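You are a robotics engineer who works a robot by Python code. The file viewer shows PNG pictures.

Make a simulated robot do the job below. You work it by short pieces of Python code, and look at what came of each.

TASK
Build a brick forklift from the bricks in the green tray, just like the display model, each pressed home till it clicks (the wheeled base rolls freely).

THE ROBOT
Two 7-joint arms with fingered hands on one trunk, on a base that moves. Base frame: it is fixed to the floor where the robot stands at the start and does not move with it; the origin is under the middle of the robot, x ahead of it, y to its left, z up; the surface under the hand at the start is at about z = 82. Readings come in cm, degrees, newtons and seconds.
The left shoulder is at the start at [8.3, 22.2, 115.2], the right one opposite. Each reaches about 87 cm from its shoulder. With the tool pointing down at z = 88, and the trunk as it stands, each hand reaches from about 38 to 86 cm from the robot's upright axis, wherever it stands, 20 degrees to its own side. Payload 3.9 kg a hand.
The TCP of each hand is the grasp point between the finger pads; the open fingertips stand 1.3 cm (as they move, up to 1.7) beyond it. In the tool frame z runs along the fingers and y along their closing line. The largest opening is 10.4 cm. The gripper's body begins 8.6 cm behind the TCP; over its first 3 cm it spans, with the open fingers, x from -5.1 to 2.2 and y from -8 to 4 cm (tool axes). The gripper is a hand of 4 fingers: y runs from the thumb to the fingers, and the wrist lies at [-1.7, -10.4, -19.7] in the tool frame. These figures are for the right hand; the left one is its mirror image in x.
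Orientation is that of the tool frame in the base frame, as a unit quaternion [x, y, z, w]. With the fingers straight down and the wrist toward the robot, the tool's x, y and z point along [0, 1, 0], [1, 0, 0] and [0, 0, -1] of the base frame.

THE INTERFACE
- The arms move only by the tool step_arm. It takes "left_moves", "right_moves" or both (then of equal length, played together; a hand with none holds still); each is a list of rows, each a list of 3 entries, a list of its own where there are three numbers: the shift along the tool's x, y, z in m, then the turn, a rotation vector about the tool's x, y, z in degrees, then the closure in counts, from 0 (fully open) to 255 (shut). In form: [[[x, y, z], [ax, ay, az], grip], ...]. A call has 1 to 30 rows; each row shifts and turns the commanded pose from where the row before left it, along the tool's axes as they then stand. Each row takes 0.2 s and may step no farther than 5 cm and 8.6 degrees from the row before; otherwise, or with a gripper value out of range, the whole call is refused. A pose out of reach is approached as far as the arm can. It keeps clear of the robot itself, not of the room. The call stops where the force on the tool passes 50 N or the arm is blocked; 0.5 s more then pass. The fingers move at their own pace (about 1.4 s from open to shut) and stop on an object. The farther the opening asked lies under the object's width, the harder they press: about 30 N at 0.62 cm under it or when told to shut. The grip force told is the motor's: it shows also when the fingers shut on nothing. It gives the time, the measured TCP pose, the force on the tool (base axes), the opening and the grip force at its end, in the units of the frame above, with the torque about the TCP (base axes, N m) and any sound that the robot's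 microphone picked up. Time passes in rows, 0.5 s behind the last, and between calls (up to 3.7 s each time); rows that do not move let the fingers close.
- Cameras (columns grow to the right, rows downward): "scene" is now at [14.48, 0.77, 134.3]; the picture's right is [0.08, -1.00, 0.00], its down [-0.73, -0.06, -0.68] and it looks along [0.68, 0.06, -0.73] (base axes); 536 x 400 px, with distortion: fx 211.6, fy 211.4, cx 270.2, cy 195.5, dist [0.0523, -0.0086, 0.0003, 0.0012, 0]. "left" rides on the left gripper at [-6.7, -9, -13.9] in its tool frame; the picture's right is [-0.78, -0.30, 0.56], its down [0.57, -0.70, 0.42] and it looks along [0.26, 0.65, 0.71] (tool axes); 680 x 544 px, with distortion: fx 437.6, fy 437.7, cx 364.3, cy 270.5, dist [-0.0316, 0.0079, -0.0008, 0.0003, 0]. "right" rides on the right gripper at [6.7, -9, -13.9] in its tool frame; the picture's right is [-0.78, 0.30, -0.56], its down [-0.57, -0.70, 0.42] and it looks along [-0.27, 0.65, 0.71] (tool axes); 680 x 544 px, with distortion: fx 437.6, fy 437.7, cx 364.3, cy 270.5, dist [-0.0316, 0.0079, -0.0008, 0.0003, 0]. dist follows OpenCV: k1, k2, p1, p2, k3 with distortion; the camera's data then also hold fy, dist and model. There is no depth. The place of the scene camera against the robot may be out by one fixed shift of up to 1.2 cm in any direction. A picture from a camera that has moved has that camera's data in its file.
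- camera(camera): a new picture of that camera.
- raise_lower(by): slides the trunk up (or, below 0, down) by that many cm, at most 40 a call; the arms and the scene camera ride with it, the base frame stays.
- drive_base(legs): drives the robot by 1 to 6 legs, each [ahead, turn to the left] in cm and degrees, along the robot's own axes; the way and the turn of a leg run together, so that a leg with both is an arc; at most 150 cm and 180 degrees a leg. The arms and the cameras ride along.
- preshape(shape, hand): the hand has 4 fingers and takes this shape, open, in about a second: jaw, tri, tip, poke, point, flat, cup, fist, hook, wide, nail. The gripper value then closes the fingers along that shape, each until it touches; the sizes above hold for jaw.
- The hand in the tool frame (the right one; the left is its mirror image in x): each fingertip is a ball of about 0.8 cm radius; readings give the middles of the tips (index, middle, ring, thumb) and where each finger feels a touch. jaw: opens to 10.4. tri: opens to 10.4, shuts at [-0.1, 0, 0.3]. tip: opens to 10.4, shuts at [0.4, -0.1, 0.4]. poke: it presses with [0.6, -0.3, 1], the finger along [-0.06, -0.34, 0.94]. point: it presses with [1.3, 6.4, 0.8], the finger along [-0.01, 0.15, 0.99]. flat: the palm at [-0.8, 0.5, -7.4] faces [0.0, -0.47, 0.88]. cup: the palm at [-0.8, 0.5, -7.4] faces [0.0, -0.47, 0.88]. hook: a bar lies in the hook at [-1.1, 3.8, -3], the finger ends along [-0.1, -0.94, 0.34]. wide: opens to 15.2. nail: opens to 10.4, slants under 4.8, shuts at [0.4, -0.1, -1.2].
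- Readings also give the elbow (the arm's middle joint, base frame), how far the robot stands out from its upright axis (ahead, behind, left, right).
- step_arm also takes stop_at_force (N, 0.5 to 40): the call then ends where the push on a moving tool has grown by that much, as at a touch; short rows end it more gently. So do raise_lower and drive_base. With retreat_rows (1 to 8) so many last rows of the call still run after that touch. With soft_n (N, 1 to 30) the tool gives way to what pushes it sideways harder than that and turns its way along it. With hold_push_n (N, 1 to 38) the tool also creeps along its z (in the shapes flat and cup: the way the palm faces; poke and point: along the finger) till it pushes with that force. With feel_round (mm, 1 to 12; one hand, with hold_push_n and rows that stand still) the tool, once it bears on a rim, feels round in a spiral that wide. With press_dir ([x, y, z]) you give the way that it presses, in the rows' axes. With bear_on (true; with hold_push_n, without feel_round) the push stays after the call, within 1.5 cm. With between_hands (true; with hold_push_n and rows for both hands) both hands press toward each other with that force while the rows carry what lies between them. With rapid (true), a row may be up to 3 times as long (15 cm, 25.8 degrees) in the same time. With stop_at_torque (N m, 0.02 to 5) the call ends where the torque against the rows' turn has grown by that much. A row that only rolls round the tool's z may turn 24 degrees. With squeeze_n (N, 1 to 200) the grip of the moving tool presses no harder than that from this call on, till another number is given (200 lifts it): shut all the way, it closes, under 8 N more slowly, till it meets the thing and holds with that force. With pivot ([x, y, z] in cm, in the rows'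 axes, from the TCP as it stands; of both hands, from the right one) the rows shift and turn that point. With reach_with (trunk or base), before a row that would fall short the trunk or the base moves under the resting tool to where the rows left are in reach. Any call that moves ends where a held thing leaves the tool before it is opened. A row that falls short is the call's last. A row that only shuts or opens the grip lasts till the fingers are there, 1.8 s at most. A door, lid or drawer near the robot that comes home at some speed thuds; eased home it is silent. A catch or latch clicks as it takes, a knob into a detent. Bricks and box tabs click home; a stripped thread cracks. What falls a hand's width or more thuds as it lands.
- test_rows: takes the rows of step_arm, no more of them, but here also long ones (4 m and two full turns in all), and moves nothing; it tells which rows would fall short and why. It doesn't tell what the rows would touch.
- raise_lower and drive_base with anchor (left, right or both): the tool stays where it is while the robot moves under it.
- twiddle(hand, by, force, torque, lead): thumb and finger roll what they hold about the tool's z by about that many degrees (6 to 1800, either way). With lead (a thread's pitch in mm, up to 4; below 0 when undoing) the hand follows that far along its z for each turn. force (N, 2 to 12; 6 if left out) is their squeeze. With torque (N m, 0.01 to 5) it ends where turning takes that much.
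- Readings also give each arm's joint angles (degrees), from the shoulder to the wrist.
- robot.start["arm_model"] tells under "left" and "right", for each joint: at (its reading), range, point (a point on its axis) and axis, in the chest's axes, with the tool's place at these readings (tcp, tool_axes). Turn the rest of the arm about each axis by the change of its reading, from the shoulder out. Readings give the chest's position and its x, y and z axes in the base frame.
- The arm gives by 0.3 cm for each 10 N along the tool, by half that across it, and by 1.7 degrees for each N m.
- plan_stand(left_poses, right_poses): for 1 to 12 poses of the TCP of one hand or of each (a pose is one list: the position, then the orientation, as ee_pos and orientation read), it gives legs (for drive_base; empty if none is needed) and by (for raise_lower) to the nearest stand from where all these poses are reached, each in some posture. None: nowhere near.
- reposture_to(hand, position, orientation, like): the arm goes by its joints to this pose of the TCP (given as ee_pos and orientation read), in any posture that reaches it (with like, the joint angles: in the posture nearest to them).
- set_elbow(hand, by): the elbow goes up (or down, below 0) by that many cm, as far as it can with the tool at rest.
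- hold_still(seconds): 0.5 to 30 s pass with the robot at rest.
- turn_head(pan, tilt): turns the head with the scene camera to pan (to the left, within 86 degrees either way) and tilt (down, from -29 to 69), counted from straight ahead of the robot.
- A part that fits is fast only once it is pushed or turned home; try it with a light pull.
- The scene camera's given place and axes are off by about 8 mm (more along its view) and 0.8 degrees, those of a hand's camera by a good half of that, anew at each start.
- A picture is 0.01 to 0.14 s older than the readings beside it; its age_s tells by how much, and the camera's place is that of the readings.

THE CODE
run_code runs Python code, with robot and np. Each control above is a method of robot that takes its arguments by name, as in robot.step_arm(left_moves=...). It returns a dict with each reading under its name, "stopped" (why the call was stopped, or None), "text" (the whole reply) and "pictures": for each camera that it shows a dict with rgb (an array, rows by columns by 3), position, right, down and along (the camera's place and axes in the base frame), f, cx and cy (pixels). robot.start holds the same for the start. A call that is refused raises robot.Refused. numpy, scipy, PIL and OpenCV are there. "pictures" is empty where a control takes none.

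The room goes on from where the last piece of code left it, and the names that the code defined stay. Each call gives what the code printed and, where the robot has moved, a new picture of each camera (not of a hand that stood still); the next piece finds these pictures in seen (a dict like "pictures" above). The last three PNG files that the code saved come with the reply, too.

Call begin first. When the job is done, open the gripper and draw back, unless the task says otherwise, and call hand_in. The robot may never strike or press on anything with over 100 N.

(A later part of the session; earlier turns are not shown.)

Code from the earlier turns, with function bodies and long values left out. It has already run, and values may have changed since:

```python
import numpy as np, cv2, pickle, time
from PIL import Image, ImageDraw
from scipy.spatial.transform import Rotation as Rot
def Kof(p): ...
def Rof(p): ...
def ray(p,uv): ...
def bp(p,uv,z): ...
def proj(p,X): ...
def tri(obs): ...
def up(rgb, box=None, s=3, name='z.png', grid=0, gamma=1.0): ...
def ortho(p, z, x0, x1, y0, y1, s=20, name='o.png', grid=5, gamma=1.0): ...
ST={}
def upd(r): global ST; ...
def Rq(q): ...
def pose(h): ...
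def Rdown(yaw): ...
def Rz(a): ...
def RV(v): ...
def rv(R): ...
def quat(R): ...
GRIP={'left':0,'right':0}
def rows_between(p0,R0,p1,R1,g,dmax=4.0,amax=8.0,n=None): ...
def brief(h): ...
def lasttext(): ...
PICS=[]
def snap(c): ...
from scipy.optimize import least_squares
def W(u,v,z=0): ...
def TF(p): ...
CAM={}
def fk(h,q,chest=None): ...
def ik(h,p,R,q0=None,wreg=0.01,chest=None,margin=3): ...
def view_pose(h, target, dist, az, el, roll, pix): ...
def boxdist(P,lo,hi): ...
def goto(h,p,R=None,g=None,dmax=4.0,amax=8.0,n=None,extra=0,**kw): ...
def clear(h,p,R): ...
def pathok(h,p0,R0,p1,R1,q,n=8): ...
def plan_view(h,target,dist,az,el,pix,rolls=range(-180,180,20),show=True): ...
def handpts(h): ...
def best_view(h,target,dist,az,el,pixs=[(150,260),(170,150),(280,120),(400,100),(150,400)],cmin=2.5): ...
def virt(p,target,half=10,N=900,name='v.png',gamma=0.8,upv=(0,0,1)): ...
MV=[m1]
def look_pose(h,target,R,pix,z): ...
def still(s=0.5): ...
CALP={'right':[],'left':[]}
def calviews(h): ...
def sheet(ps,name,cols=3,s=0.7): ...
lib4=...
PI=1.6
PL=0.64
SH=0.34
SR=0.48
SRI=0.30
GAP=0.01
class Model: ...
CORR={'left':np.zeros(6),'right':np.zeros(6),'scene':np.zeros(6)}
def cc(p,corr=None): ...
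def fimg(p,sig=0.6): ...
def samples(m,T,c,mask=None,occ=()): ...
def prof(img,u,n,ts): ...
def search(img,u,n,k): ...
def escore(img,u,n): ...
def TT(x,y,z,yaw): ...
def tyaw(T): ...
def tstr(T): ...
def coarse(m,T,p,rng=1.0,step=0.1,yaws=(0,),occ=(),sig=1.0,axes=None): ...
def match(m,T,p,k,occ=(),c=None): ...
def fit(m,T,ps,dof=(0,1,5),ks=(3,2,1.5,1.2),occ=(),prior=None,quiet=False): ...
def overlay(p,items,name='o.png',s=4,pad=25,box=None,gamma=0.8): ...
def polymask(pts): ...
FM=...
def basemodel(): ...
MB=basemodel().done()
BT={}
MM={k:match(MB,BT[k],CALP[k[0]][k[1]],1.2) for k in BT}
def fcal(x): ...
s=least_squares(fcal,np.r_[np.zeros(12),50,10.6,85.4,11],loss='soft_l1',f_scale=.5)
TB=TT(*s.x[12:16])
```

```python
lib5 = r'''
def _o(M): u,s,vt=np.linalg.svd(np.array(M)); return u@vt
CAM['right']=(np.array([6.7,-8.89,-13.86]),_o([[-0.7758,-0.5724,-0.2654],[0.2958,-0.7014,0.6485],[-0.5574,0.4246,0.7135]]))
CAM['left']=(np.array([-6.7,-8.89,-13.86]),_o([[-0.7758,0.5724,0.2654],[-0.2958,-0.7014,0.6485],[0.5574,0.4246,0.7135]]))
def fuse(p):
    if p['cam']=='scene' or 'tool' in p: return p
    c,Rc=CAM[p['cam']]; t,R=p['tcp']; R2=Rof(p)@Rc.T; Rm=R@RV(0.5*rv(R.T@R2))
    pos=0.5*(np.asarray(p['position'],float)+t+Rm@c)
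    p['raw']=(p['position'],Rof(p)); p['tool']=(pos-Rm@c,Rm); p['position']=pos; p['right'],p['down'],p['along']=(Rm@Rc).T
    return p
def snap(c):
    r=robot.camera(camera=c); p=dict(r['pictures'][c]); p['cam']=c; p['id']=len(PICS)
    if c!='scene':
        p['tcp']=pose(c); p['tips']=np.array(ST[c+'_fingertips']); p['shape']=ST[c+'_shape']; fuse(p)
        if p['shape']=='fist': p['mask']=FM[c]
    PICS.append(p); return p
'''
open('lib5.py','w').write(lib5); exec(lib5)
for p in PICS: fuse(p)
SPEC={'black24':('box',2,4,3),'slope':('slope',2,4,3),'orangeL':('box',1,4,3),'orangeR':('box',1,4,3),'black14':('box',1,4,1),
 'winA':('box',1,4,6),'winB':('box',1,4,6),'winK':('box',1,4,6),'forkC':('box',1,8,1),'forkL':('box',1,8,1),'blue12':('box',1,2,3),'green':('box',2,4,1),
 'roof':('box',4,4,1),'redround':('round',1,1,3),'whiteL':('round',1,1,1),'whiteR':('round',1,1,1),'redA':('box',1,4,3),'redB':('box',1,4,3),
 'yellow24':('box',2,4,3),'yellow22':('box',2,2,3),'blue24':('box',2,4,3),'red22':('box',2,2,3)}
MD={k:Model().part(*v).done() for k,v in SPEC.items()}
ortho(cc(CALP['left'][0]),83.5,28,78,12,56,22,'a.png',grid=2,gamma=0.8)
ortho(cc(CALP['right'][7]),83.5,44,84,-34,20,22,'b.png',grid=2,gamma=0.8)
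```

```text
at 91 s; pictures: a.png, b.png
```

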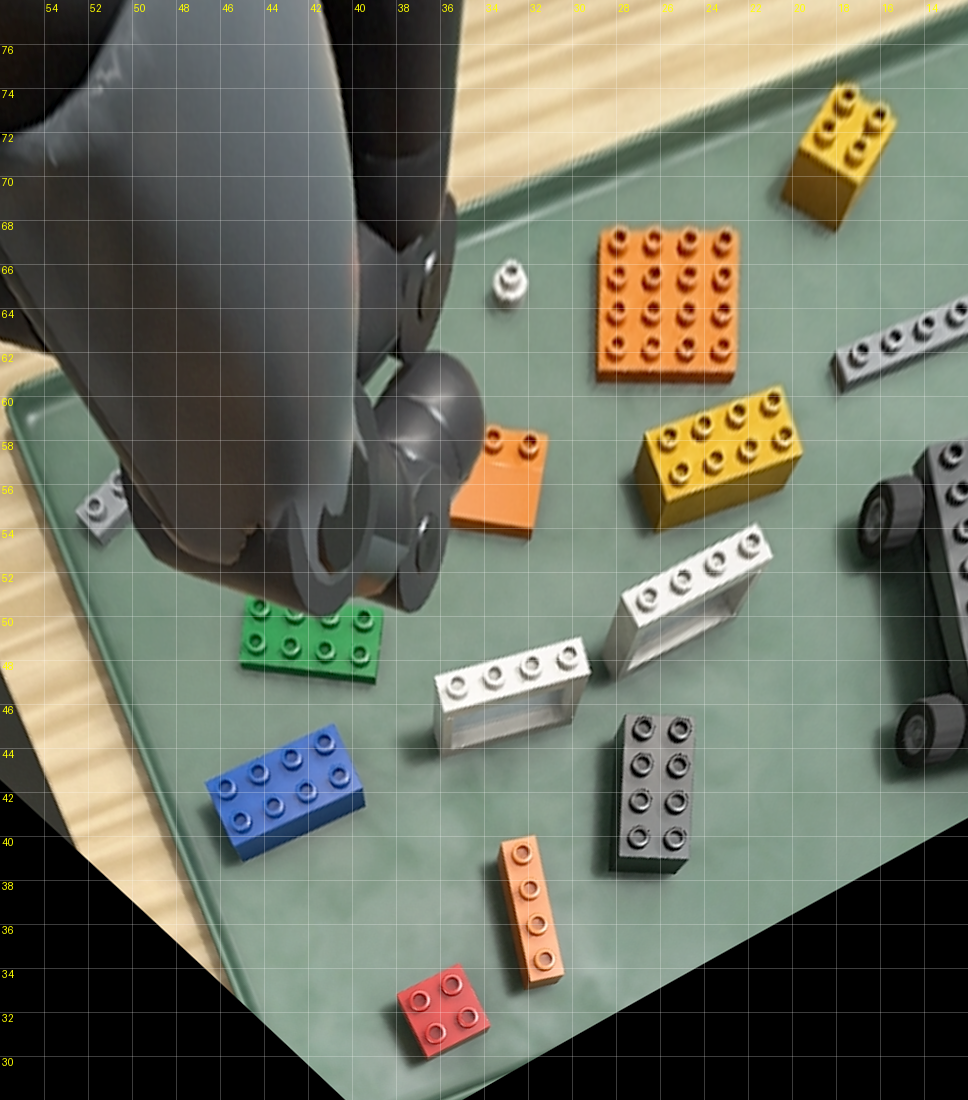

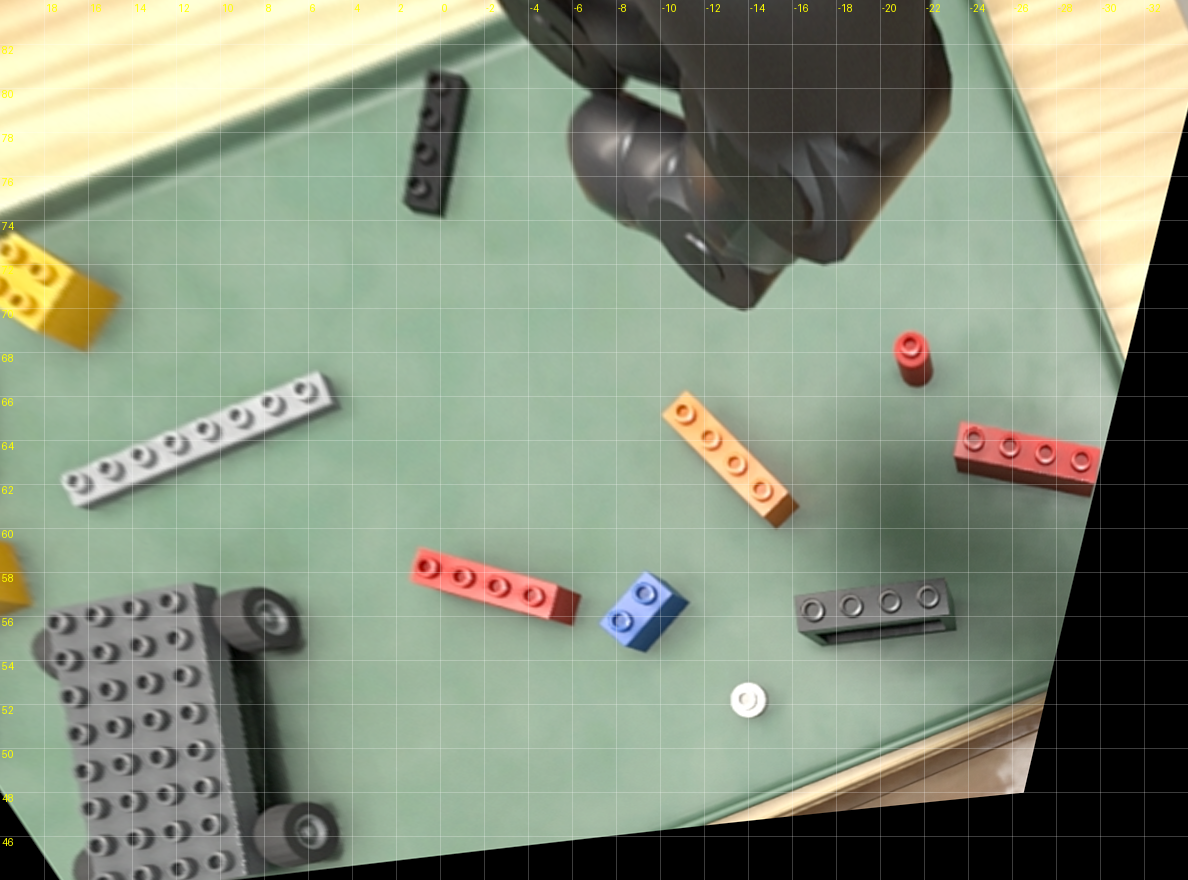

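```python
G={'black24':(42,26.3,89),'slope':(56.2,34.7,-6),'orangeL':(36.6,31.8,102),'winA':(45.5,33,15),'winB':(50,25.5,27),'blue24':(42,43.3,24),'red22':(32,35.8,26),'green':(49.2,41.9,-5),'roof':(65,25.3,-1),'yellow24':(57.3,23.4,19),'yellow22':(71,17.6,-30),'whiteL':(65.7,32.6,0),'forkL':(60,47.5,43),'forkC':(64.2,11.3,21.5),'black14':(78,0.5,80),'redA':(57.3,-2.2,-15),'blue12':(56.2,-9.2,50),'orangeR':(63.2,-13,-44),'winK':(56.2,-19.8,7),'whiteR':(52.2,-14,0),'redround':(67.5,-21.5,0),'redB':(63.2,-26.5,-11)}
def coarseM(m,T,ps,rng=1.0,step=0.1,yaws=(0,),sig=0.8,occ=()):
    g=np.arange(-rng,rng+1e-6,step); best=(-1,None); a1,a2=np.eye(3)[:2]
    for dy in yaws:
        T1=(T[0],Rz(dy)@T[1]); S=np.zeros((len(g),len(g))); N=0
        for p in ps:
            c=cc(p); img=fimg(p,sig); idx,u,n=samples(m,T1,c,p.get('mask'),occ)
            if len(idx)<10: continue
            if len(idx)>300: k=np.random.RandomState(0).choice(len(idx),300,replace=False); idx,u,n=idx[k],u[k],n[k]
            X=m.P[idx]@T1[1].T+T1[0]; J1=(proj(c,X+.5*a1)-proj(c,X-.5*a1)); J2=(proj(c,X+.5*a2)-proj(c,X-.5*a2))
            for i,a in enumerate(g):
                U=(u[None]+a*J1[None]+g[:,None,None]*J2[None]).reshape(-1,2)
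                S[i]+=escore(img,U,np.tile(n,(len(g),1))).reshape(len(g),-1).sum(1)
            N+=len(idx)
        if N==0: continue
        S/=N; i,j=np.unravel_index(S.argmax(),S.shape)
        if S[i,j]>best[0]: best=(S[i,j],(T1[0]+g[i]*a1+g[j]*a2,T1[1]))
    return best[1],best[0]
ALLP=CALP['right']+CALP['left']
def views_of(T,ps,n=6):
    o=[]
    for p in ps:
        c=cc(p); X=T[0]+[0,0,1]; d=(X-c['position'])@Rof(c)
        if d[2]<5: continue
        u=proj(c,X).astype(int)
        if 10<u[0]<670 and 10<u[1]<534 and not (p.get('mask') is not None and p['mask'][u[1],u[0]]): o.append((np.linalg.norm(d),p['id'],p))
    o.sort(key=lambda t:t[:2]); return [a[2] for a in o[:n]]
t0=time.time(); OB={}
for k,(x,y,yaw) in G.items():
    T=TT(x,y,82.3,yaw); ps=views_of(T,ALLP)
    T,s=coarseM(MD[k],T,ps,1.2,0.1,yaws=(-4,-2,0,2,4) if SPEC[k][0]!='round' else (0,))
    print(k,len(ps),'%.1f'%s,end=''); OB[k]=fit(MD[k],T,ps,dof=(0,1,2,5) if SPEC[k][0]!='round' else (0,1,2))
print(time.time()-t0)
overlay(CALP['left'][0],[(MD[k],OB[k]) for k in OB],'a.png',s=2.5)
overlay(CALP['right'][7],[(MD[k],OB[k]) for k in OB],'b.png',s=2.5)
```

```text
black24 5 6.2  fit [41.93 26.41 82.31] yaw 87.51 up [0.000 0.000] n 1935 good 0.62
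slope 5 6.1  fit [56.39 34.62 82.26] yaw -8.59 up [0.000 0.000] n 1298 good 0.69
orangeL 4 6.3  fit [36.49 31.89 82.32] yaw 101.86 up [0.000 0.000] n 944 good 0.63
winA 6 6.0  fit [45.67 33.10 82.32] yaw 14.90 up [0.000 0.000] n 1499 good 0.54
winB 6 5.6  fit [49.82 25.28 82.27] yaw 27.25 up [0.000 0.000] n 1590 good 0.49
blue24 3 5.6  fit [41.99 42.98 82.33] yaw 24.53 up [0.000 0.000] n 1137 good 0.69
red22 3 6.2  fit [31.99 35.85 82.20] yaw 26.60 up [0.000 0.000] n 678 good 0.68
green 4 5.0  fit [49.54 42.04 82.24] yaw -7.03 up [0.000 0.000] n 1427 good 0.64
roof 6 6.4  fit [64.77 25.41 82.37] yaw -0.79 up [0.000 0.000] n 3586 good 0.58
yellow24 6 6.6  fit [57.10 23.39 82.34] yaw 18.77 up [0.000 0.000] n 2185 good 0.56
yellow22 6 6.9  fit [70.78 18.00 82.29] yaw -32.31 up [0.000 0.000] n 1306 good 0.63
whiteL 6 6.1  fit [65.70 32.72 82.27] yaw 0.00 up [0.000 0.000] n 359 good 0.53
forkL 3 4.7  fit [59.13 47.93 82.12] yaw 43.78 up [0.000 0.000] n 1214 good 0.58
forkC 6 6.2  fit [64.18 11.59 82.44] yaw 22.31 up [0.000 0.000] n 1967 good 0.52
black14 6 6.0  fit [78.25 0.79 82.23] yaw 78.93 up [0.000 0.000] n 1279 good 0.60
redA 6 6.4  fit [57.24 -2.62 82.42] yaw -15.05 up [0.000 0.000] n 1345 good 0.59
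blue12 6 6.1  fit [56.08 -9.41 82.36] yaw 48.67 up [0.000 0.000] n 848 good 0.53
orangeR 6 6.2  fit [62.96 -13.40 82.44] yaw -45.02 up [0.000 0.000] n 1467 good 0.62
winK 3 5.0  fit [55.88 -20.15 82.39] yaw 8.38 up [0.000 0.000] n 842 good 0.42
whiteR 5 5.8  fit [52.20 -13.87 82.42] yaw 0.00 up [0.000 0.000] n 299 good 0.47
redround 5 6.1  fit [67.67 -21.54 82.48] yaw 0.00 up [0.000 0.000] n 248 good 0.58
redB 3 5.8  fit [63.08 -26.71 82.48] yaw -11.16 up [0.000 0.000] n 704 good 0.60
22.50830864906311
at 91 s; pictures: a.png, b.png
```

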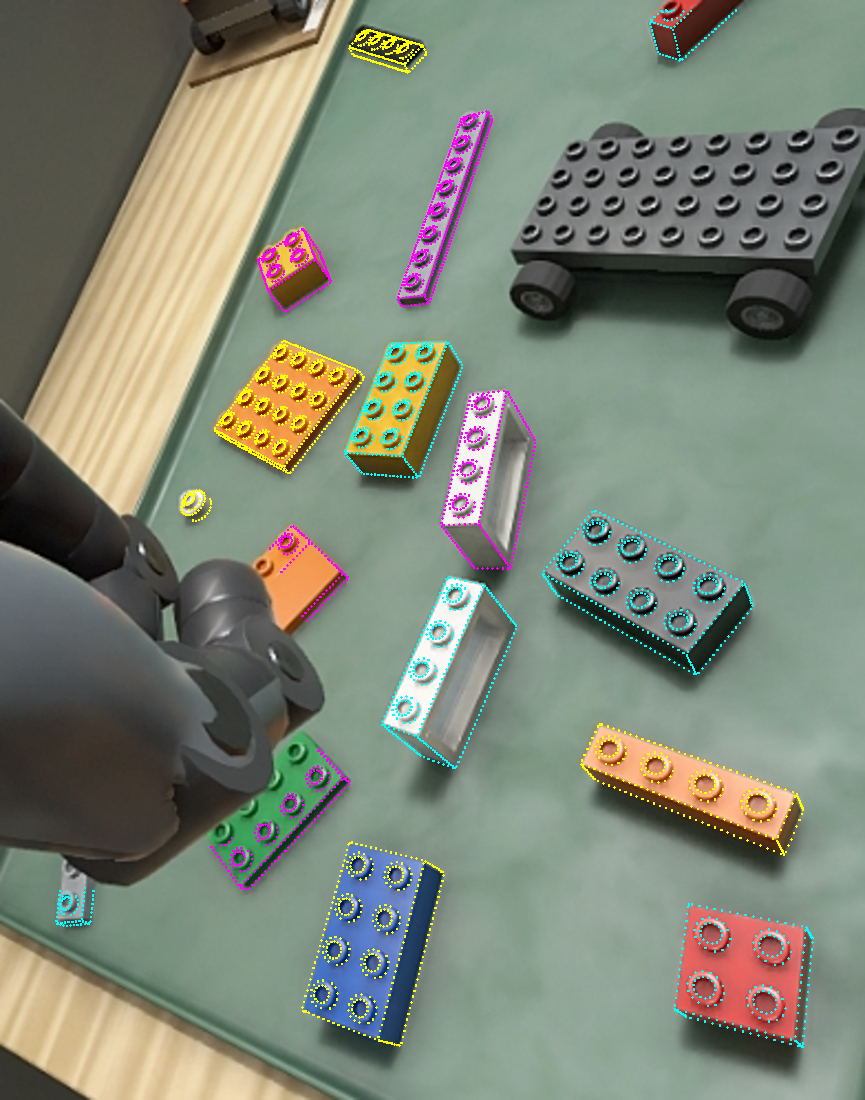

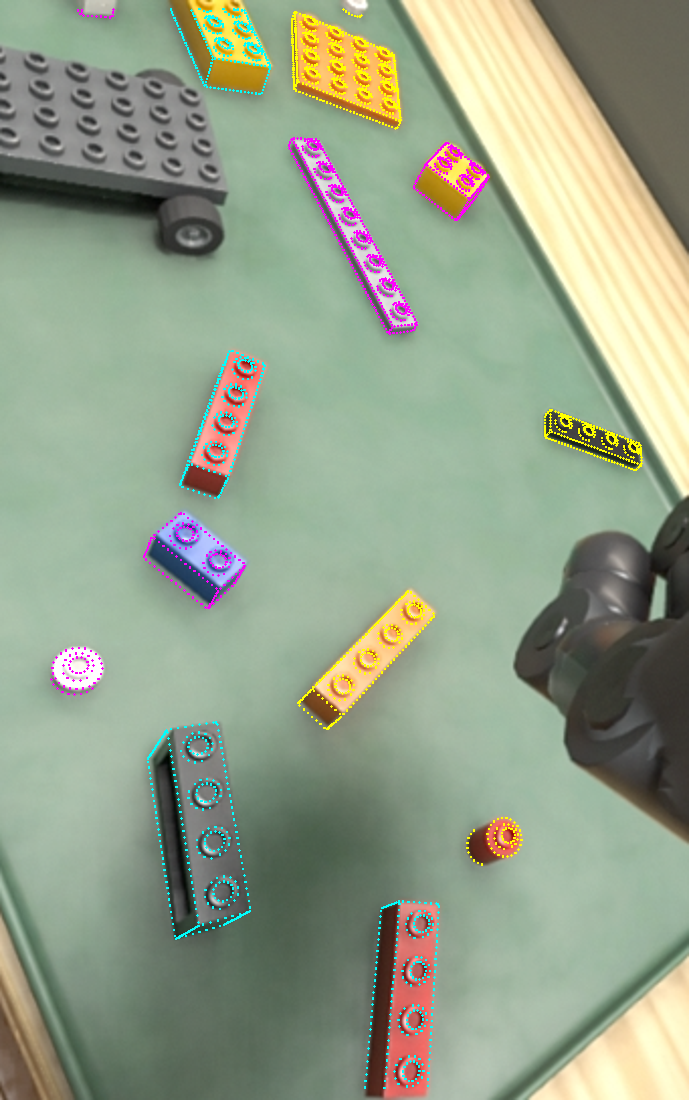

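```python
from scipy.sparse import lil_matrix
MD['base']=MB; OB['base']=TB
names=list(OB); NP=len(ALLP)
xv=np.zeros((NP,6))
def camx(p,corr,dv):
    c=cc(p,corr); R=RV(dv[3:])@Rof(c); c['position']=c['position']+dv[:3]; c['right'],c['down'],c['along']=R.T; return c
x=np.r_[CORR['right'],CORR['left'],82.35,85.55,0,0,0,np.concatenate([[*OB[k][0][:2],tyaw(OB[k])] for k in names]),xv.ravel()]
no=17; nv=no+3*len(names)
def unpack(x):
    O={k:TT(x[no+3*i],x[no+3*i+1],x[13] if k=='base' else x[12],x[no+3*i+2]) for i,k in enumerate(names)}
    Cs=[camx(p,x[:6] if p['cam']=='right' else x[6:12],x[nv+6*j:nv+6*j+6]) for j,p in enumerate(ALLP)]
    return O,Cs
t0=time.time()
for kk in (3,2,1.5,1.2):
    O,Cs=unpack(x); Ms=[]
    for j,p in enumerate(ALLP):
        for i,k in enumerate(names):
            if np.linalg.norm(O[k][0]-p['position'])>45: continue
            idx,u,n=samples(MD[k],O[k],Cs[j],p['mask'],[(MD[q],O[q]) for q in('winA','winB') if q!=k])
            if len(idx)<20: continue
            t,w=search(fimg(p),u,n,kk); m=MD[k]
            Ms.append((j,i,m.P[idx],u+n*t[:,None],n,np.sqrt(w),m.K[idx]*(SPEC.get(k,('b',))[0]!='round'),m.N[idx]))
    def f(x):
        O,Cs=unpack(x); r=[]
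        for j,i,P,u,n,w,K,N in Ms:
            T=O[names[i]]; P2=P+N*((K==1)*x[14]+(K>1)*x[15])[:,None]+np.outer((K==1)|(K==2),[0,0,x[16]])
            r.append(((proj(Cs[j],P2@T[1].T+T[0])-u)*n).sum(1)*w)
        r=np.concatenate(r); r=r/np.sqrt(1+(r/(kk/3))**2)**0.5
        return np.r_[r,(x[nv:].reshape(-1,6)/[.05,.05,.05,.06,.06,.06]).ravel()*1.5,1e-3*(x[no:nv]-x0[no:nv])]
    x0=x.copy(); nr=sum(len(m[2]) for m in Ms); S=lil_matrix((nr+6*NP+nv-no,len(x)),dtype=int); a=0
    for j,i,P,*_ in Ms:
        b=a+len(P); S[a:b,:no]=1; S[a:b,no+3*i:no+3*i+3]=1; S[a:b,nv+6*j:nv+6*j+6]=1; a=b
    for q in range(6*NP): S[a+q,nv+q]=1
    for q in range(nv-no): S[a+6*NP+q,no+q]=1
    from scipy.optimize._numdiff import approx_derivative, group_columns
    S=S.tocsr(); gr=group_columns(S)
    for it in range(3):
        r=f(x); J=approx_derivative(f,x,method='2-point',abs_step=1e-4,sparsity=(S,gr),f0=r); H=(J.T@J).toarray()
        x=x-0.8*np.linalg.solve(H+1e-6*np.eye(len(x)),J.T@r)
    print(kk,x[:6],x[6:12],x[12:17].round(3).tolist(),np.sqrt(np.mean(f(x)**2)),time.time()-t0)
print(x[nv:].reshape(-1,6))
XB=x.copy()
```

```text
3 [ 0.1  -0.34  0.13 -0.39  0.28  0.64] [-0.14  0.33 -0.18 -0.04 -0.18 -0.4 ] [82.212, 85.427, -0.004, -0.032, 0.03] 0.6219125164942855 5.392232179641724
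2 [ 0.09 -0.27  0.13 -0.23  0.31  0.6 ] [-0.17  0.23 -0.23 -0.21 -0.16 -0.42] [82.232, 85.45, -0.005, -0.021, 0.036] 0.46026711851789553 9.740039587020874
1.5 [ 0.07 -0.25  0.14 -0.16  0.33  0.57] [-0.19  0.19 -0.25 -0.27 -0.15 -0.43] [82.263, 85.481, -0.004, -0.015, 0.039] 0.35390355634590726 14.26881456375122
1.2 [ 0.07 -0.25  0.13 -0.14  0.35  0.57] [-0.2   0.18 -0.27 -0.29 -0.15 -0.43] [82.281, 85.499, -0.005, -0.013, 0.04] 0.28226677129786815 19.000728130340576
[[-0.01 -0.03 -0.   -0.02  0.    0.01]
 [ 0.02  0.07  0.04  0.05 -0.04  0.  ]
 [ 0.03  0.07 -0.02  0.    0.03 -0.  ]
 [-0.01 -0.01 -0.01 -0.01  0.01 -0.  ]
 [-0.06  0.03 -0.   -0.01  0.01  0.06]
 [ 0.02 -0.02 -0.03  0.02  0.   -0.01]
 [ 0.06  0.03  0.04  0.06  0.02 -0.04]
 [-0.02 -0.08  0.01 -0.06  0.03  0.  ]
 [-0.    0.01  0.05  0.   -0.01 -0.02]
 [ 0.04  0.01 -0.02  0.02  0.02 -0.07]
 [ 0.    0.01 -0.12  0.03  0.02  0.02]
 [ 0.04 -0.01  0.02  0.    0.02  0.02]
 [-0.    0.01  0.06  0.02 -0.02 -0.  ]
 [-0.05 -0.05  0.01  0.    0.06 -0.03]
 [ 0.07  0.   -0.02  0.01 -0.05  0.05]
 [-0.05  0.03  0.02 -0.08 -0.    0.  ]]
at 91 s; pictures: none, as the robot has not moved
```

```python
CORR['right']=XB[:6].copy(); CORR['left']=XB[6:12].copy(); O,_=unpack(XB); OB=dict(O); OB0=dict(O); ZT=82.29; ZB=85.5
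SH=0.385; SR=0.47; SRI=0.295
MD={k:Model().part(*v).done() for k,v in SPEC.items()}; MB=MD['base']=basemodel().done()
for k in OB: print(k,tstr(OB[k]))
def grip(h,g,n=1,**kw):
    r=upd(robot.step_arm(**{h+'_moves':[[[0,0,0],[0,0,0],int(g)]]*n},**kw)); GRIP[h]=int(g); return r
TIPS={}
for sh in ('tri','tip','nail'):
    upd(robot.preshape(shape=sh,hand='right')); print(sh)
    for g in (0,60,90,120,140,160,180,200,220,240,255):
        grip('right',g); TIPS[sh,g]=(ST['right_gripper_width'],np.array(ST['right_fingertips'])); print(g,ST['right_gripper_width'],ST['right_fingertips'],ST['right_grasp_force'])
print(ST['text'])
```

```text
black24 [41.88 26.35 82.28] yaw 87.70 up [0.000 0.000]
slope [56.38 34.69 82.28] yaw -9.00 up [0.000 -0.000]
orangeL [36.42 31.91 82.28] yaw 102.13 up [0.000 0.000]
winA [45.64 33.10 82.28] yaw 14.98 up [0.000 0.000]
winB [49.80 25.32 82.28] yaw 27.70 up [0.000 0.000]
blue24 [41.92 43.10 82.28] yaw 24.64 up [0.000 0.000]
red22 [31.87 35.89 82.28] yaw 26.57 up [0.000 0.000]
green [49.46 42.07 82.28] yaw -6.53 up [0.000 -0.000]
roof [64.79 25.55 82.28] yaw -0.68 up [0.000 -0.000]
yellow24 [57.10 23.48 82.28] yaw 18.92 up [0.000 0.000]
yellow22 [70.73 18.05 82.28] yaw -32.19 up [0.000 -0.000]
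whiteL [65.69 32.87 82.28] yaw 34.03 up [0.000 0.000]
forkL [59.13 47.93 82.28] yaw 43.78 up [0.000 0.000]
forkC [64.24 11.64 82.28] yaw 22.26 up [0.000 0.000]
black14 [78.14 0.86 82.28] yaw 79.33 up [0.000 0.000]
redA [57.32 -2.59 82.28] yaw -14.97 up [0.000 -0.000]
blue12 [56.20 -9.34 82.28] yaw 48.69 up [0.000 0.000]
orangeR [63.10 -13.29 82.28] yaw -44.91 up [0.000 -0.000]
winK [55.99 -20.21 82.28] yaw 6.88 up [0.000 0.000]
whiteR [52.27 -13.91 82.28] yaw -27.25 up [0.000 -0.000]
redround [67.72 -21.65 82.28] yaw -155.40 up [0.000 -0.000]
redB [63.18 -26.75 82.28] yaw -10.97 up [0.000 -0.000]
base [50.15 10.93 85.50] yaw 10.98 up [0.000 0.000]
tri
0 10.23 [[1.2, 5.49, 0.43], [-1.08, 5.99, 0.36], [-3.05, -0.63, -5.44], [0.02, -6.03, 0.17]] 0.1
60 7.79 [[1.08, 4.68, 0.41], [-1.1, 4.65, 0.45], [-3.05, -0.63, -5.44], [-0.01, -4.63, 0.42]] 0.0
90 6.77 [[1.1, 4.11, 0.42], [-1.15, 3.99, 0.35], [-3.05, -0.63, -5.44], [-0.04, -4.3, 0.27]] 0.0
120 5.36 [[0.95, 3.53, 0.39], [-1.07, 3.49, 0.37], [-3.05, -0.63, -5.44], [0.03, -3.55, 0.3]] 0.1
140 4.32 [[1.08, 2.95, 0.46], [-1.14, 3.12, 0.43], [-3.05, -0.63, -5.44], [0.01, -2.94, 0.33]] 0.1
160 3.6 [[0.92, 2.64, 0.47], [-0.99, 2.58, 0.47], [-3.05, -0.63, -5.44], [-0.03, -2.75, 0.31]] 0.1
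180 3.11 [[0.92, 2.31, 0.41], [-1.04, 2.34, 0.48], [-3.05, -0.63, -5.44], [0.02, -2.34, 0.2]] 0.1
200 2.01 [[0.76, 1.91, 0.37], [-1.1, 1.76, 0.39], [-3.05, -0.63, -5.44], [0.06, -1.87, 0.27]] 0.0
220 1.29 [[0.81, 1.38, 0.42], [-1.03, 1.4, 0.34], [-3.05, -0.63, -5.44], [0.01, -1.37, 0.31]] 0.0
240 0.55 [[0.74, 0.89, 0.3], [-1.06, 0.87, 0.27], [-2.99, -0.71, -5.54], [-0.03, -0.56, 0.09]] 0.0
255 0.0 [[0.63, 0.62, 0.48], [-1.05, 0.07, 0.19], [-3.06, -0.68, -5.64], [0.05, -0.23, 0.12]] 29.9
tip
0 10.21 [[1.19, 5.43, 0.42], [-1.08, -0.34, -4.59], [-3.01, -0.73, -5.41], [0.01, -6.02, 0.12]] 0.0
60 7.97 [[1.07, 4.42, 0.54], [-1.13, -0.38, -4.62], [-3.01, -0.73, -5.41], [-0.02, -4.58, 0.28]] 0.1
90 6.82 [[1.1, 3.92, 0.41], [-1.1, -0.31, -4.59], [-3.01, -0.73, -5.41], [-0.02, -4.21, 0.44]] 0.0
120 5.54 [[0.92, 3.35, 0.45], [-1.1, -0.31, -4.59], [-3.01, -0.73, -5.41], [-0.01, -3.57, 0.28]] 0.1
140 4.63 [[0.89, 3.05, 0.43], [-1.1, -0.31, -4.59], [-3.01, -0.73, -5.41], [-0.03, -3.2, 0.3]] 0.0
160 3.79 [[0.95, 2.6, 0.32], [-1.1, -0.31, -4.59], [-3.01, -0.73, -5.41], [0.02, -2.72, 0.31]] 0.0
180 2.68 [[0.95, 1.98, 0.43], [-1.1, -0.31, -4.59], [-3.01, -0.73, -5.41], [0.03, -2.18, 0.3]] 0.0
200 2.35 [[0.78, 1.56, 0.27], [-1.1, -0.29, -4.72], [-3.01, -0.73, -5.41], [0.05, -1.6, 0.16]] 0.0
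220 1.42 [[0.82, 1.23, 0.43], [-1.12, -0.28, -4.59], [-3.01, -0.73, -5.41], [0.01, -1.4, 0.15]] 0.1
240 0.56 [[0.67, 0.73, 0.44], [-1.12, -0.28, -4.59], [-3.01, -0.73, -5.41], [0.03, -1.0, 0.17]] 0.1
255 0.03 [[0.67, 0.01, 0.41], [-1.05, -0.34, -4.78], [-2.95, -0.73, -5.67], [-0.3, -0.4, 0.1]] 30.4
nail
0 10.13 [[1.16, 5.32, 0.46], [-1.09, -0.37, -4.64], [-2.98, -0.67, -5.46], [0.01, -5.95, 0.07]] 0.0
60 7.94 [[1.02, 4.62, 0.41], [-1.1, -0.27, -4.54], [-3.0, -0.63, -5.57], [0.02, -4.71, 0.32]] 0.1
90 6.76 [[0.93, 4.06, 0.09], [-1.1, -0.27, -4.54], [-3.03, -0.78, -5.39], [-0.03, -4.05, 0.12]] 0.0
120 3.66 [[0.89, 2.17, -0.82], [-1.05, -0.33, -4.87], [-2.98, -0.7, -5.71], [0.16, -2.39, -0.83]] 0.0
140 4.72 [[1.02, 3.07, -1.17], [-1.13, -0.34, -4.67], [-3.04, -0.71, -5.35], [0.15, -3.29, -1.29]] 0.0
160 3.83 [[1.01, 2.56, -1.27], [-1.13, -0.34, -4.67], [-3.04, -0.71, -5.35], [0.06, -2.8, -1.31]] 0.1
180 3.08 [[0.93, 2.15, -1.18], [-1.16, -0.39, -4.6], [-3.04, -0.71, -5.35], [0.05, -2.46, -1.25]] 0.0
200 2.27 [[0.88, 1.79, -1.17], [-1.04, -0.36, -4.58], [-3.04, -0.71, -5.35], [0.0, -1.88, -1.25]] 0.0
220 1.22 [[0.79, 1.49, -1.2], [-1.08, -0.32, -4.57], [-3.04, -0.71, -5.35], [0.06, -1.62, -1.28]] 0.0
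240 0.47 [[0.8, 1.0, -1.19], [-1.08, -0.32, -4.57], [-3.04, -0.71, -5.35], [0.02, -1.11, -1.26]] 0.0
255 0.0 [[0.68, 0.3, -1.28], [-1.13, -0.36, -4.94], [-3.01, -0.79, -5.74], [-0.05, -0.32, -1.51]] 29.1
clock: 127.2
left_ee_pos: [36.69, 39.02, 103.91]
left_orientation: [0.834, 0.551, 0.001, -0.001]
left_wrist_force: [0.4, -0.2, 0.1]
left_mean force: [-0.31, 0.03, -0.02]
left_moment: [-0.03, 0.02, -0.03]
left_gripper_width: 0.0
left_grasp_force: 0.1
left_shape: fist
left_fingertips: [[-0.82, -0.49, -5.52], [1.1, -0.71, -5.67], [2.98, -0.84, -6.12], [-2.09, 1.56, -1.76]]
left_joint angles: [40.0, 126.7, -38.2, 124.6, 138.4, -44.7, -30.2]
left_elbow: [-5.92, 37.3, 130.73]
right_ee_pos: [59.8, -22.66, 103.92]
right_orientation: [0.284, 0.959, 0.005, 0.001]
right_wrist_force: [-0.6, 0.3, 0.5]
right_mean force: [-0.35, -0.05, 0.08]
right_moment: [0.03, 0.0, -0.01]
right_gripper_width: 0.0
right_grasp_force: 29.1
right_shape: nail
right_fingertips: [[0.68, 0.3, -1.28], [-1.13, -0.36, -4.94], [-3.01, -0.79, -5.74], [-0.05, -0.32, -1.51]]
right_joint angles: [85.4, 112.4, -78.6, 128.1, 114.0, -48.4, -8.5]
right_elbow: [26.91, -53.01, 125.87]
right joints allow a turn about the tool's z of: [160.0, -180.0]
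trunk travel left (down, up): [-60.0, 34.0]
robot x, y, heading: [2.65, -8.6, 17.4]
stands out: [55.5, 23.9, 54.2, 57.0]
chest position: [3.13, -8.77, 114.77]
chest axes: [[0.9547, 0.2975, -0.0001], [-0.2975, 0.9547, 0.0], [0.0001, 0.0, 1.0]]
head pan, tilt: [0.0, 48.1]
at 127 s; pictures: scene
```

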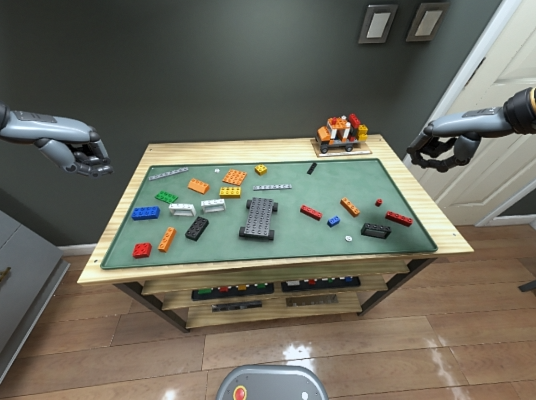

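```python
grip('right',200)
pR=W(56,-16,97); RR=Rdown(17+20)
from scipy.spatial.distance import cdist
def handgap(pl,Rl,pr_,Rr): return cdist(handpts('left')@Rl.T+pl,handpts('right')@Rr.T+pr_).min()
best=[]
for pix in [(560,270),(540,150),(430,110)]:
    for roll in range(-180,180,15):
        p,R=view_pose('left',pR,21,-70,20,roll,pix)
        g=handgap(p,R,pR,RR); zmin=(handpts('left')@R.T+p)[:,2].min(); ang=np.linalg.norm(rv(pose('left')[1].T@R))
        if g>4 and zmin>89 and ang<100:
            q,e=ik('left',p,R); best.append((ang,pix,roll,p,R)); print(pix,roll,TF(p),'%.1f %.1f %.0f %.2f'%(g,zmin,ang,e),q.round(0))
```

```text
at 128 s; pictures: scene, right
```

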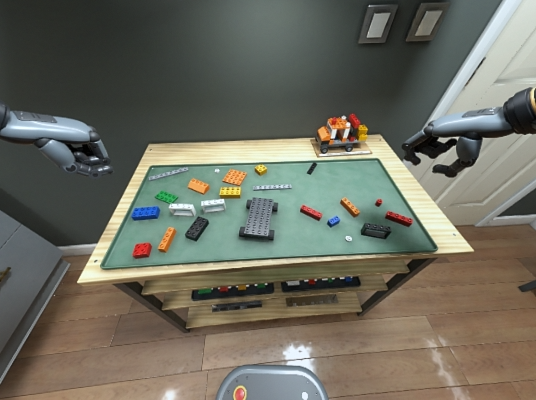

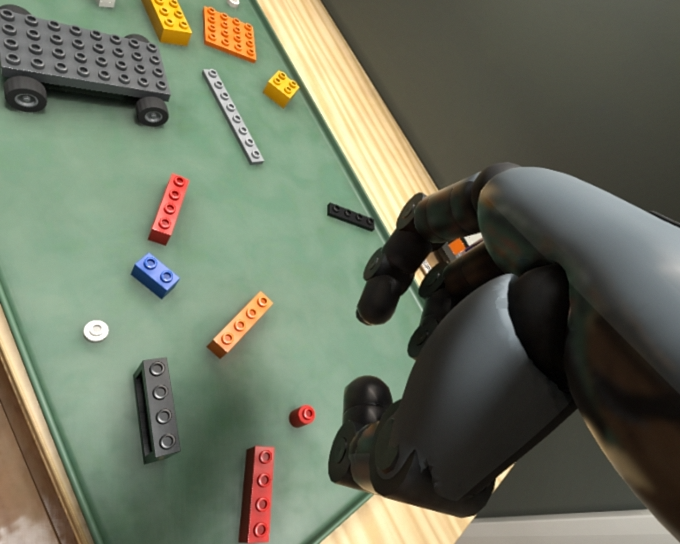

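```python
pR=W(56,-20,100); RR=Rdown(17+20)
best=[]
for dist in (24,27):
  for pix in [(600,270),(560,130),(430,90)]:
    for roll in range(-180,180,15):
        p,R=view_pose('left',pR,dist,-70,15,roll,pix)
        g=handgap(p,R,pR,RR); zmin=(handpts('left')@R.T+p)[:,2].min(); ang=np.linalg.norm(rv(pose('left')[1].T@R))
        if g>3 and zmin>89 and ang<100:
            q,e=ik('left',p,R); best.append((dist,pix,roll,p,R)); print(len(best)-1,dist,pix,roll,TF(p),'%.1f %.1f %.0f %.2f'%(g,zmin,ang,e),q.round(0))
```

```text
0 24 (600, 270) -45 [55.61 -8.89 94.15] 6.2 89.9 75 0.17 [ 19.  51. -32. 120.  63. -31.  66.]
1 24 (600, 270) -30 [57.64 -8.47 95.29] 5.5 90.5 64 0.18 [ 23.  52. -33. 118.  66. -27.  51.]
2 24 (600, 270) -15 [59.37 -8.3  96.9 ] 5.1 91.8 56 0.20 [ 28.  56. -36. 116.  72. -21.  36.]
3 24 (600, 270) 0 [60.67 -8.39 98.87] 4.5 93.9 50 0.08 [ 62.  73. -67. 112. 144.  -2. -26.]
4 24 (600, 270) 15 [ 61.45  -8.73 101.07] 3.7 96.7 49 0.06 [ 58.  71. -60. 112. 135.  -5. -33.]
5 24 (600, 270) 30 [ 61.67  -9.3  103.36] 3.7 99.9 51 0.03 [ 54.  69. -52. 113. 127.  -8. -41.]
6 24 (560, 130) -15 [56.02 -7.3  93.16] 6.3 89.6 46 0.16 [ 52.  71. -62. 117.  96. -21.  31.]
7 24 (560, 130) 0 [58.36 -6.85 94.57] 5.4 91.2 37 0.15 [ 48.  69. -55. 115.  87. -23.  24.]
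8 24 (560, 130) 15 [60.33 -6.69 96.52] 5.0 93.6 32 0.14 [ 46.  66. -50. 115.  80. -24.  15.]
9 24 (560, 130) 30 [61.78 -6.84 98.88] 4.3 96.7 34 0.13 [ 45.  64. -46. 116.  74. -25.   5.]
10 24 (560, 130) 45 [ 62.62  -7.27 101.49] 4.1 98.8 41 0.13 [ 44.  63. -43. 117.  68. -25.  -4.]
11 24 (560, 130) 60 [ 62.79  -7.98 104.17] 3.4 100.7 52 0.13 [ 42.  61. -40. 119.  64. -24. -15.]
12 24 (560, 130) 75 [ 62.27  -8.9  106.73] 3.3 101.9 64 0.12 [ 41.  60. -38. 122.  60. -24. -25.]
13 24 (430, 90) -60 [ 45.44 -12.29  95.68] 4.5 89.5 89 0.04 [ 53.  70. -64. 115. 153. -31.  22.]
14 24 (430, 90) -15 [51.81 -9.12 92.67] 5.6 89.2 49 0.04 [ 57.  68. -63. 110. 127. -34.   4.]
15 24 (430, 90) 0 [54.29 -8.29 92.95] 5.7 89.9 37 0.04 [ 59.  67. -62. 110. 118. -34.  -1.]
16 24 (430, 90) 15 [56.69 -7.68 93.88] 5.0 91.6 29 0.05 [ 60.  67. -62. 110. 108. -33.  -5.]
17 24 (430, 90) 30 [58.82 -7.33 95.38] 4.5 94.1 28 0.06 [ 60.  67. -60. 112.  98. -33.  -9.]
18 24 (430, 90) 45 [60.55 -7.27 97.37] 4.4 96.1 34 0.07 [ 58.  67. -57. 114.  86. -32. -12.]
19 24 (430, 90) 60 [61.76 -7.49 99.7 ] 4.3 97.8 44 0.08 [ 56.  66. -54. 117.  74. -33. -16.]
20 24 (430, 90) 75 [ 62.37  -7.99 102.22] 3.6 99.8 56 0.09 [ 53.  64. -50. 120.  62. -34. -21.]
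21 27 (600, 270) -45 [54.62 -6.16 94.93] 8.9 90.6 75 0.13 [ 72.  81. -85. 119. 161.  -0.   2.]
22 27 (600, 270) -30 [56.65 -5.75 96.06] 8.4 91.3 64 0.22 [ 23.  62. -35. 121.  74. -21.  50.]
23 27 (600, 270) -15 [58.37 -5.58 97.67] 7.8 92.6 56 0.08 [ 61.  79. -68. 116. 150.  -3. -17.]
24 27 (600, 270) 0 [59.67 -5.67 99.65] 7.4 94.7 50 0.06 [ 55.  77. -60. 115. 141.  -5. -24.]
25 27 (600, 270) 15 [ 60.46  -6.01 101.85] 6.6 97.4 49 0.03 [ 50.  75. -51. 115. 134.  -8. -33.]
26 27 (600, 270) 30 [ 60.68  -6.58 104.13] 6.3 100.6 51 0.02 [ 47.  73. -44. 115. 130. -12. -43.]
27 27 (600, 270) 45 [ 60.32  -7.34 106.34] 5.6 102.5 57 0.03 [ 45.  71. -38. 117. 128. -15. -55.]
28 27 (600, 270) 60 [ 59.39  -8.24 108.33] 5.4 102.7 66 0.04 [ 43.  70. -34. 119. 126. -18. -67.]
29 27 (600, 270) 75 [ 57.98  -9.22 109.95] 5.0 102.6 77 0.05 [ 42.  69. -31. 121. 125. -21. -79.]
30 27 (600, 270) 90 [ 56.16 -10.21 111.1 ] 3.3 102.9 89 0.06 [ 41.  69. -29. 125. 123. -23. -90.]
31 27 (560, 130) -30 [52.46 -5.29 93.17] 9.2 89.6 57 0.13 [ 60.  80. -72. 120. 121. -18.  26.]
32 27 (560, 130) -15 [55.03 -4.58 93.94] 8.8 90.4 46 0.14 [ 57.  79. -67. 119. 110. -18.  21.]
33 27 (560, 130) 0 [57.37 -4.13 95.35] 8.3 91.9 37 0.15 [ 53.  77. -61. 118. 100. -19.  16.]
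34 27 (560, 130) 15 [59.34 -3.97 97.3 ] 7.9 94.4 32 0.15 [ 49.  75. -54. 118.  91. -20.   9.]
35 27 (560, 130) 30 [60.79 -4.11 99.66] 7.2 97.5 34 0.14 [ 46.  73. -49. 119.  83. -21.   1.]
36 27 (560, 130) 45 [ 61.63  -4.55 102.26] 6.7 99.5 41 0.14 [ 44.  71. -44. 120.  76. -21.  -7.]
37 27 (560, 130) 60 [ 61.8   -5.25 104.94] 6.3 101.5 52 0.13 [ 42.  69. -40. 122.  71. -21. -17.]
38 27 (560, 130) 75 [ 61.28  -6.17 107.51] 5.9 102.7 64 0.13 [ 40.  68. -37. 125.  67. -20. -27.]
39 27 (560, 130) 90 [ 60.12  -7.25 109.79] 5.2 102.9 78 0.13 [ 38.  67. -35. 128.  63. -19. -39.]
40 27 (560, 130) 105 [ 58.39  -8.4  111.63] 4.3 103.4 91 0.13 [ 36.  67. -33. 132.  61. -18. -51.]
41 27 (430, 90) -60 [44.44 -9.57 96.46] 7.1 90.3 89 0.03 [ 49.  75. -60. 117. 155. -33.  20.]
42 27 (430, 90) -45 [46.23 -8.46 94.86] 7.6 89.5 75 0.03 [ 51.  74. -60. 115. 146. -35.  14.]
43 27 (430, 90) -30 [48.4  -7.38 93.84] 7.9 89.6 61 0.03 [ 52.  73. -60. 113. 138. -36.   8.]
44 27 (430, 90) -15 [50.82 -6.39 93.45] 7.9 89.9 49 0.03 [ 54.  73. -59. 112. 130. -36.   2.]
45 27 (430, 90) 0 [53.3  -5.57 93.73] 8.1 90.7 37 0.04 [ 56.  72. -59. 112. 122. -36.  -4.]
46 27 (430, 90) 15 [55.7  -4.96 94.65] 7.6 92.3 29 0.04 [ 57.  72. -59. 113. 113. -34.  -9.]
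47 27 (430, 90) 30 [57.83 -4.61 96.16] 7.3 94.8 28 0.05 [ 58.  72. -58. 115. 103. -33. -13.]
48 27 (430, 90) 45 [59.56 -4.55 98.14] 7.3 96.9 34 0.06 [ 57.  72. -56. 117.  92. -32. -16.]
49 27 (430, 90) 60 [ 60.77  -4.77 100.48] 6.9 98.5 44 0.08 [ 55.  72. -53. 120.  80. -31. -19.]
50 27 (430, 90) 75 [ 61.38  -5.27 102.99] 6.2 100.6 56 0.09 [ 52.  71. -49. 123.  68. -32. -23.]
51 27 (430, 90) 90 [ 61.34  -6.   105.52] 5.3 102.9 69 0.10 [ 48.  69. -45. 126.  57. -32. -29.]
52 27 (430, 90) 105 [ 60.66  -6.93 107.89] 4.3 103.5 83 0.10 [ 43.  66. -42. 129.  46. -32. -37.]
53 27 (430, 90) 120 [ 59.38  -7.98 109.95] 3.4 103.9 97 0.11 [ 39.  64. -39. 132.  37. -31. -46.]
at 128 s; pictures: none, as the robot has not moved
```

```python
goto('right',pR,RR)
_,_,_,p,R=best[18]
goto('left',p+W(0,8,0),R); goto('left',p,R,dmax=2,stop_at_force=5); still(0.5); brief('left')
HS={}
def handshot(key):
    m=snap('left'); m['rt']=pose('right'); m['rtips']=np.array(ST['right_fingertips']); HS[key]=m
    q=virt(cc(m),pR+[0,0,1.5],6,600,None,0.55); im=Image.fromarray(q['rgb']); d=ImageDraw.Draw(im); t,R=m['rt']
    for y in range(-5,6):
        for z in range(-4,3):
            u=proj(q,t+R@[0.4,y,z]); d.ellipse([u[0]-1.5,u[1]-1.5,u[0]+1.5,u[1]+1.5],fill=(255,0,0) if (y==0 or z==0) else (0,255,255))
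    for tp in m['rtips']:
        u=proj(q,t+R@tp); d.ellipse([u[0]-3,u[1]-3,u[0]+3,u[1]+3],fill=(255,255,0))
    return np.asarray(im)
ims=[]
grip('right',215,3); ims.append(handshot('nail215'))
grip('right',100,3); ims.append(handshot('nail100'))
upd(robot.preshape(shape='tip',hand='right')); grip('right',215); grip('right',215,3); ims.append(handshot('tip215'))
upd(robot.preshape(shape='tri',hand='right')); grip('right',215); grip('right',215,3); ims.append(handshot('tri215'))
sheet(ims,'a.png',2,1.2)
```

```text
left t 136.4 p [59.39 14.   97.27] yaw -50.2 z [0.33, -0.163, -0.93] F [0.1, 0.7, -0.2] M [0.02, 0.0, -0.03] w 0.0 gf 0.1 stop None
at 147 s; pictures: scene, right, left, a.png
```

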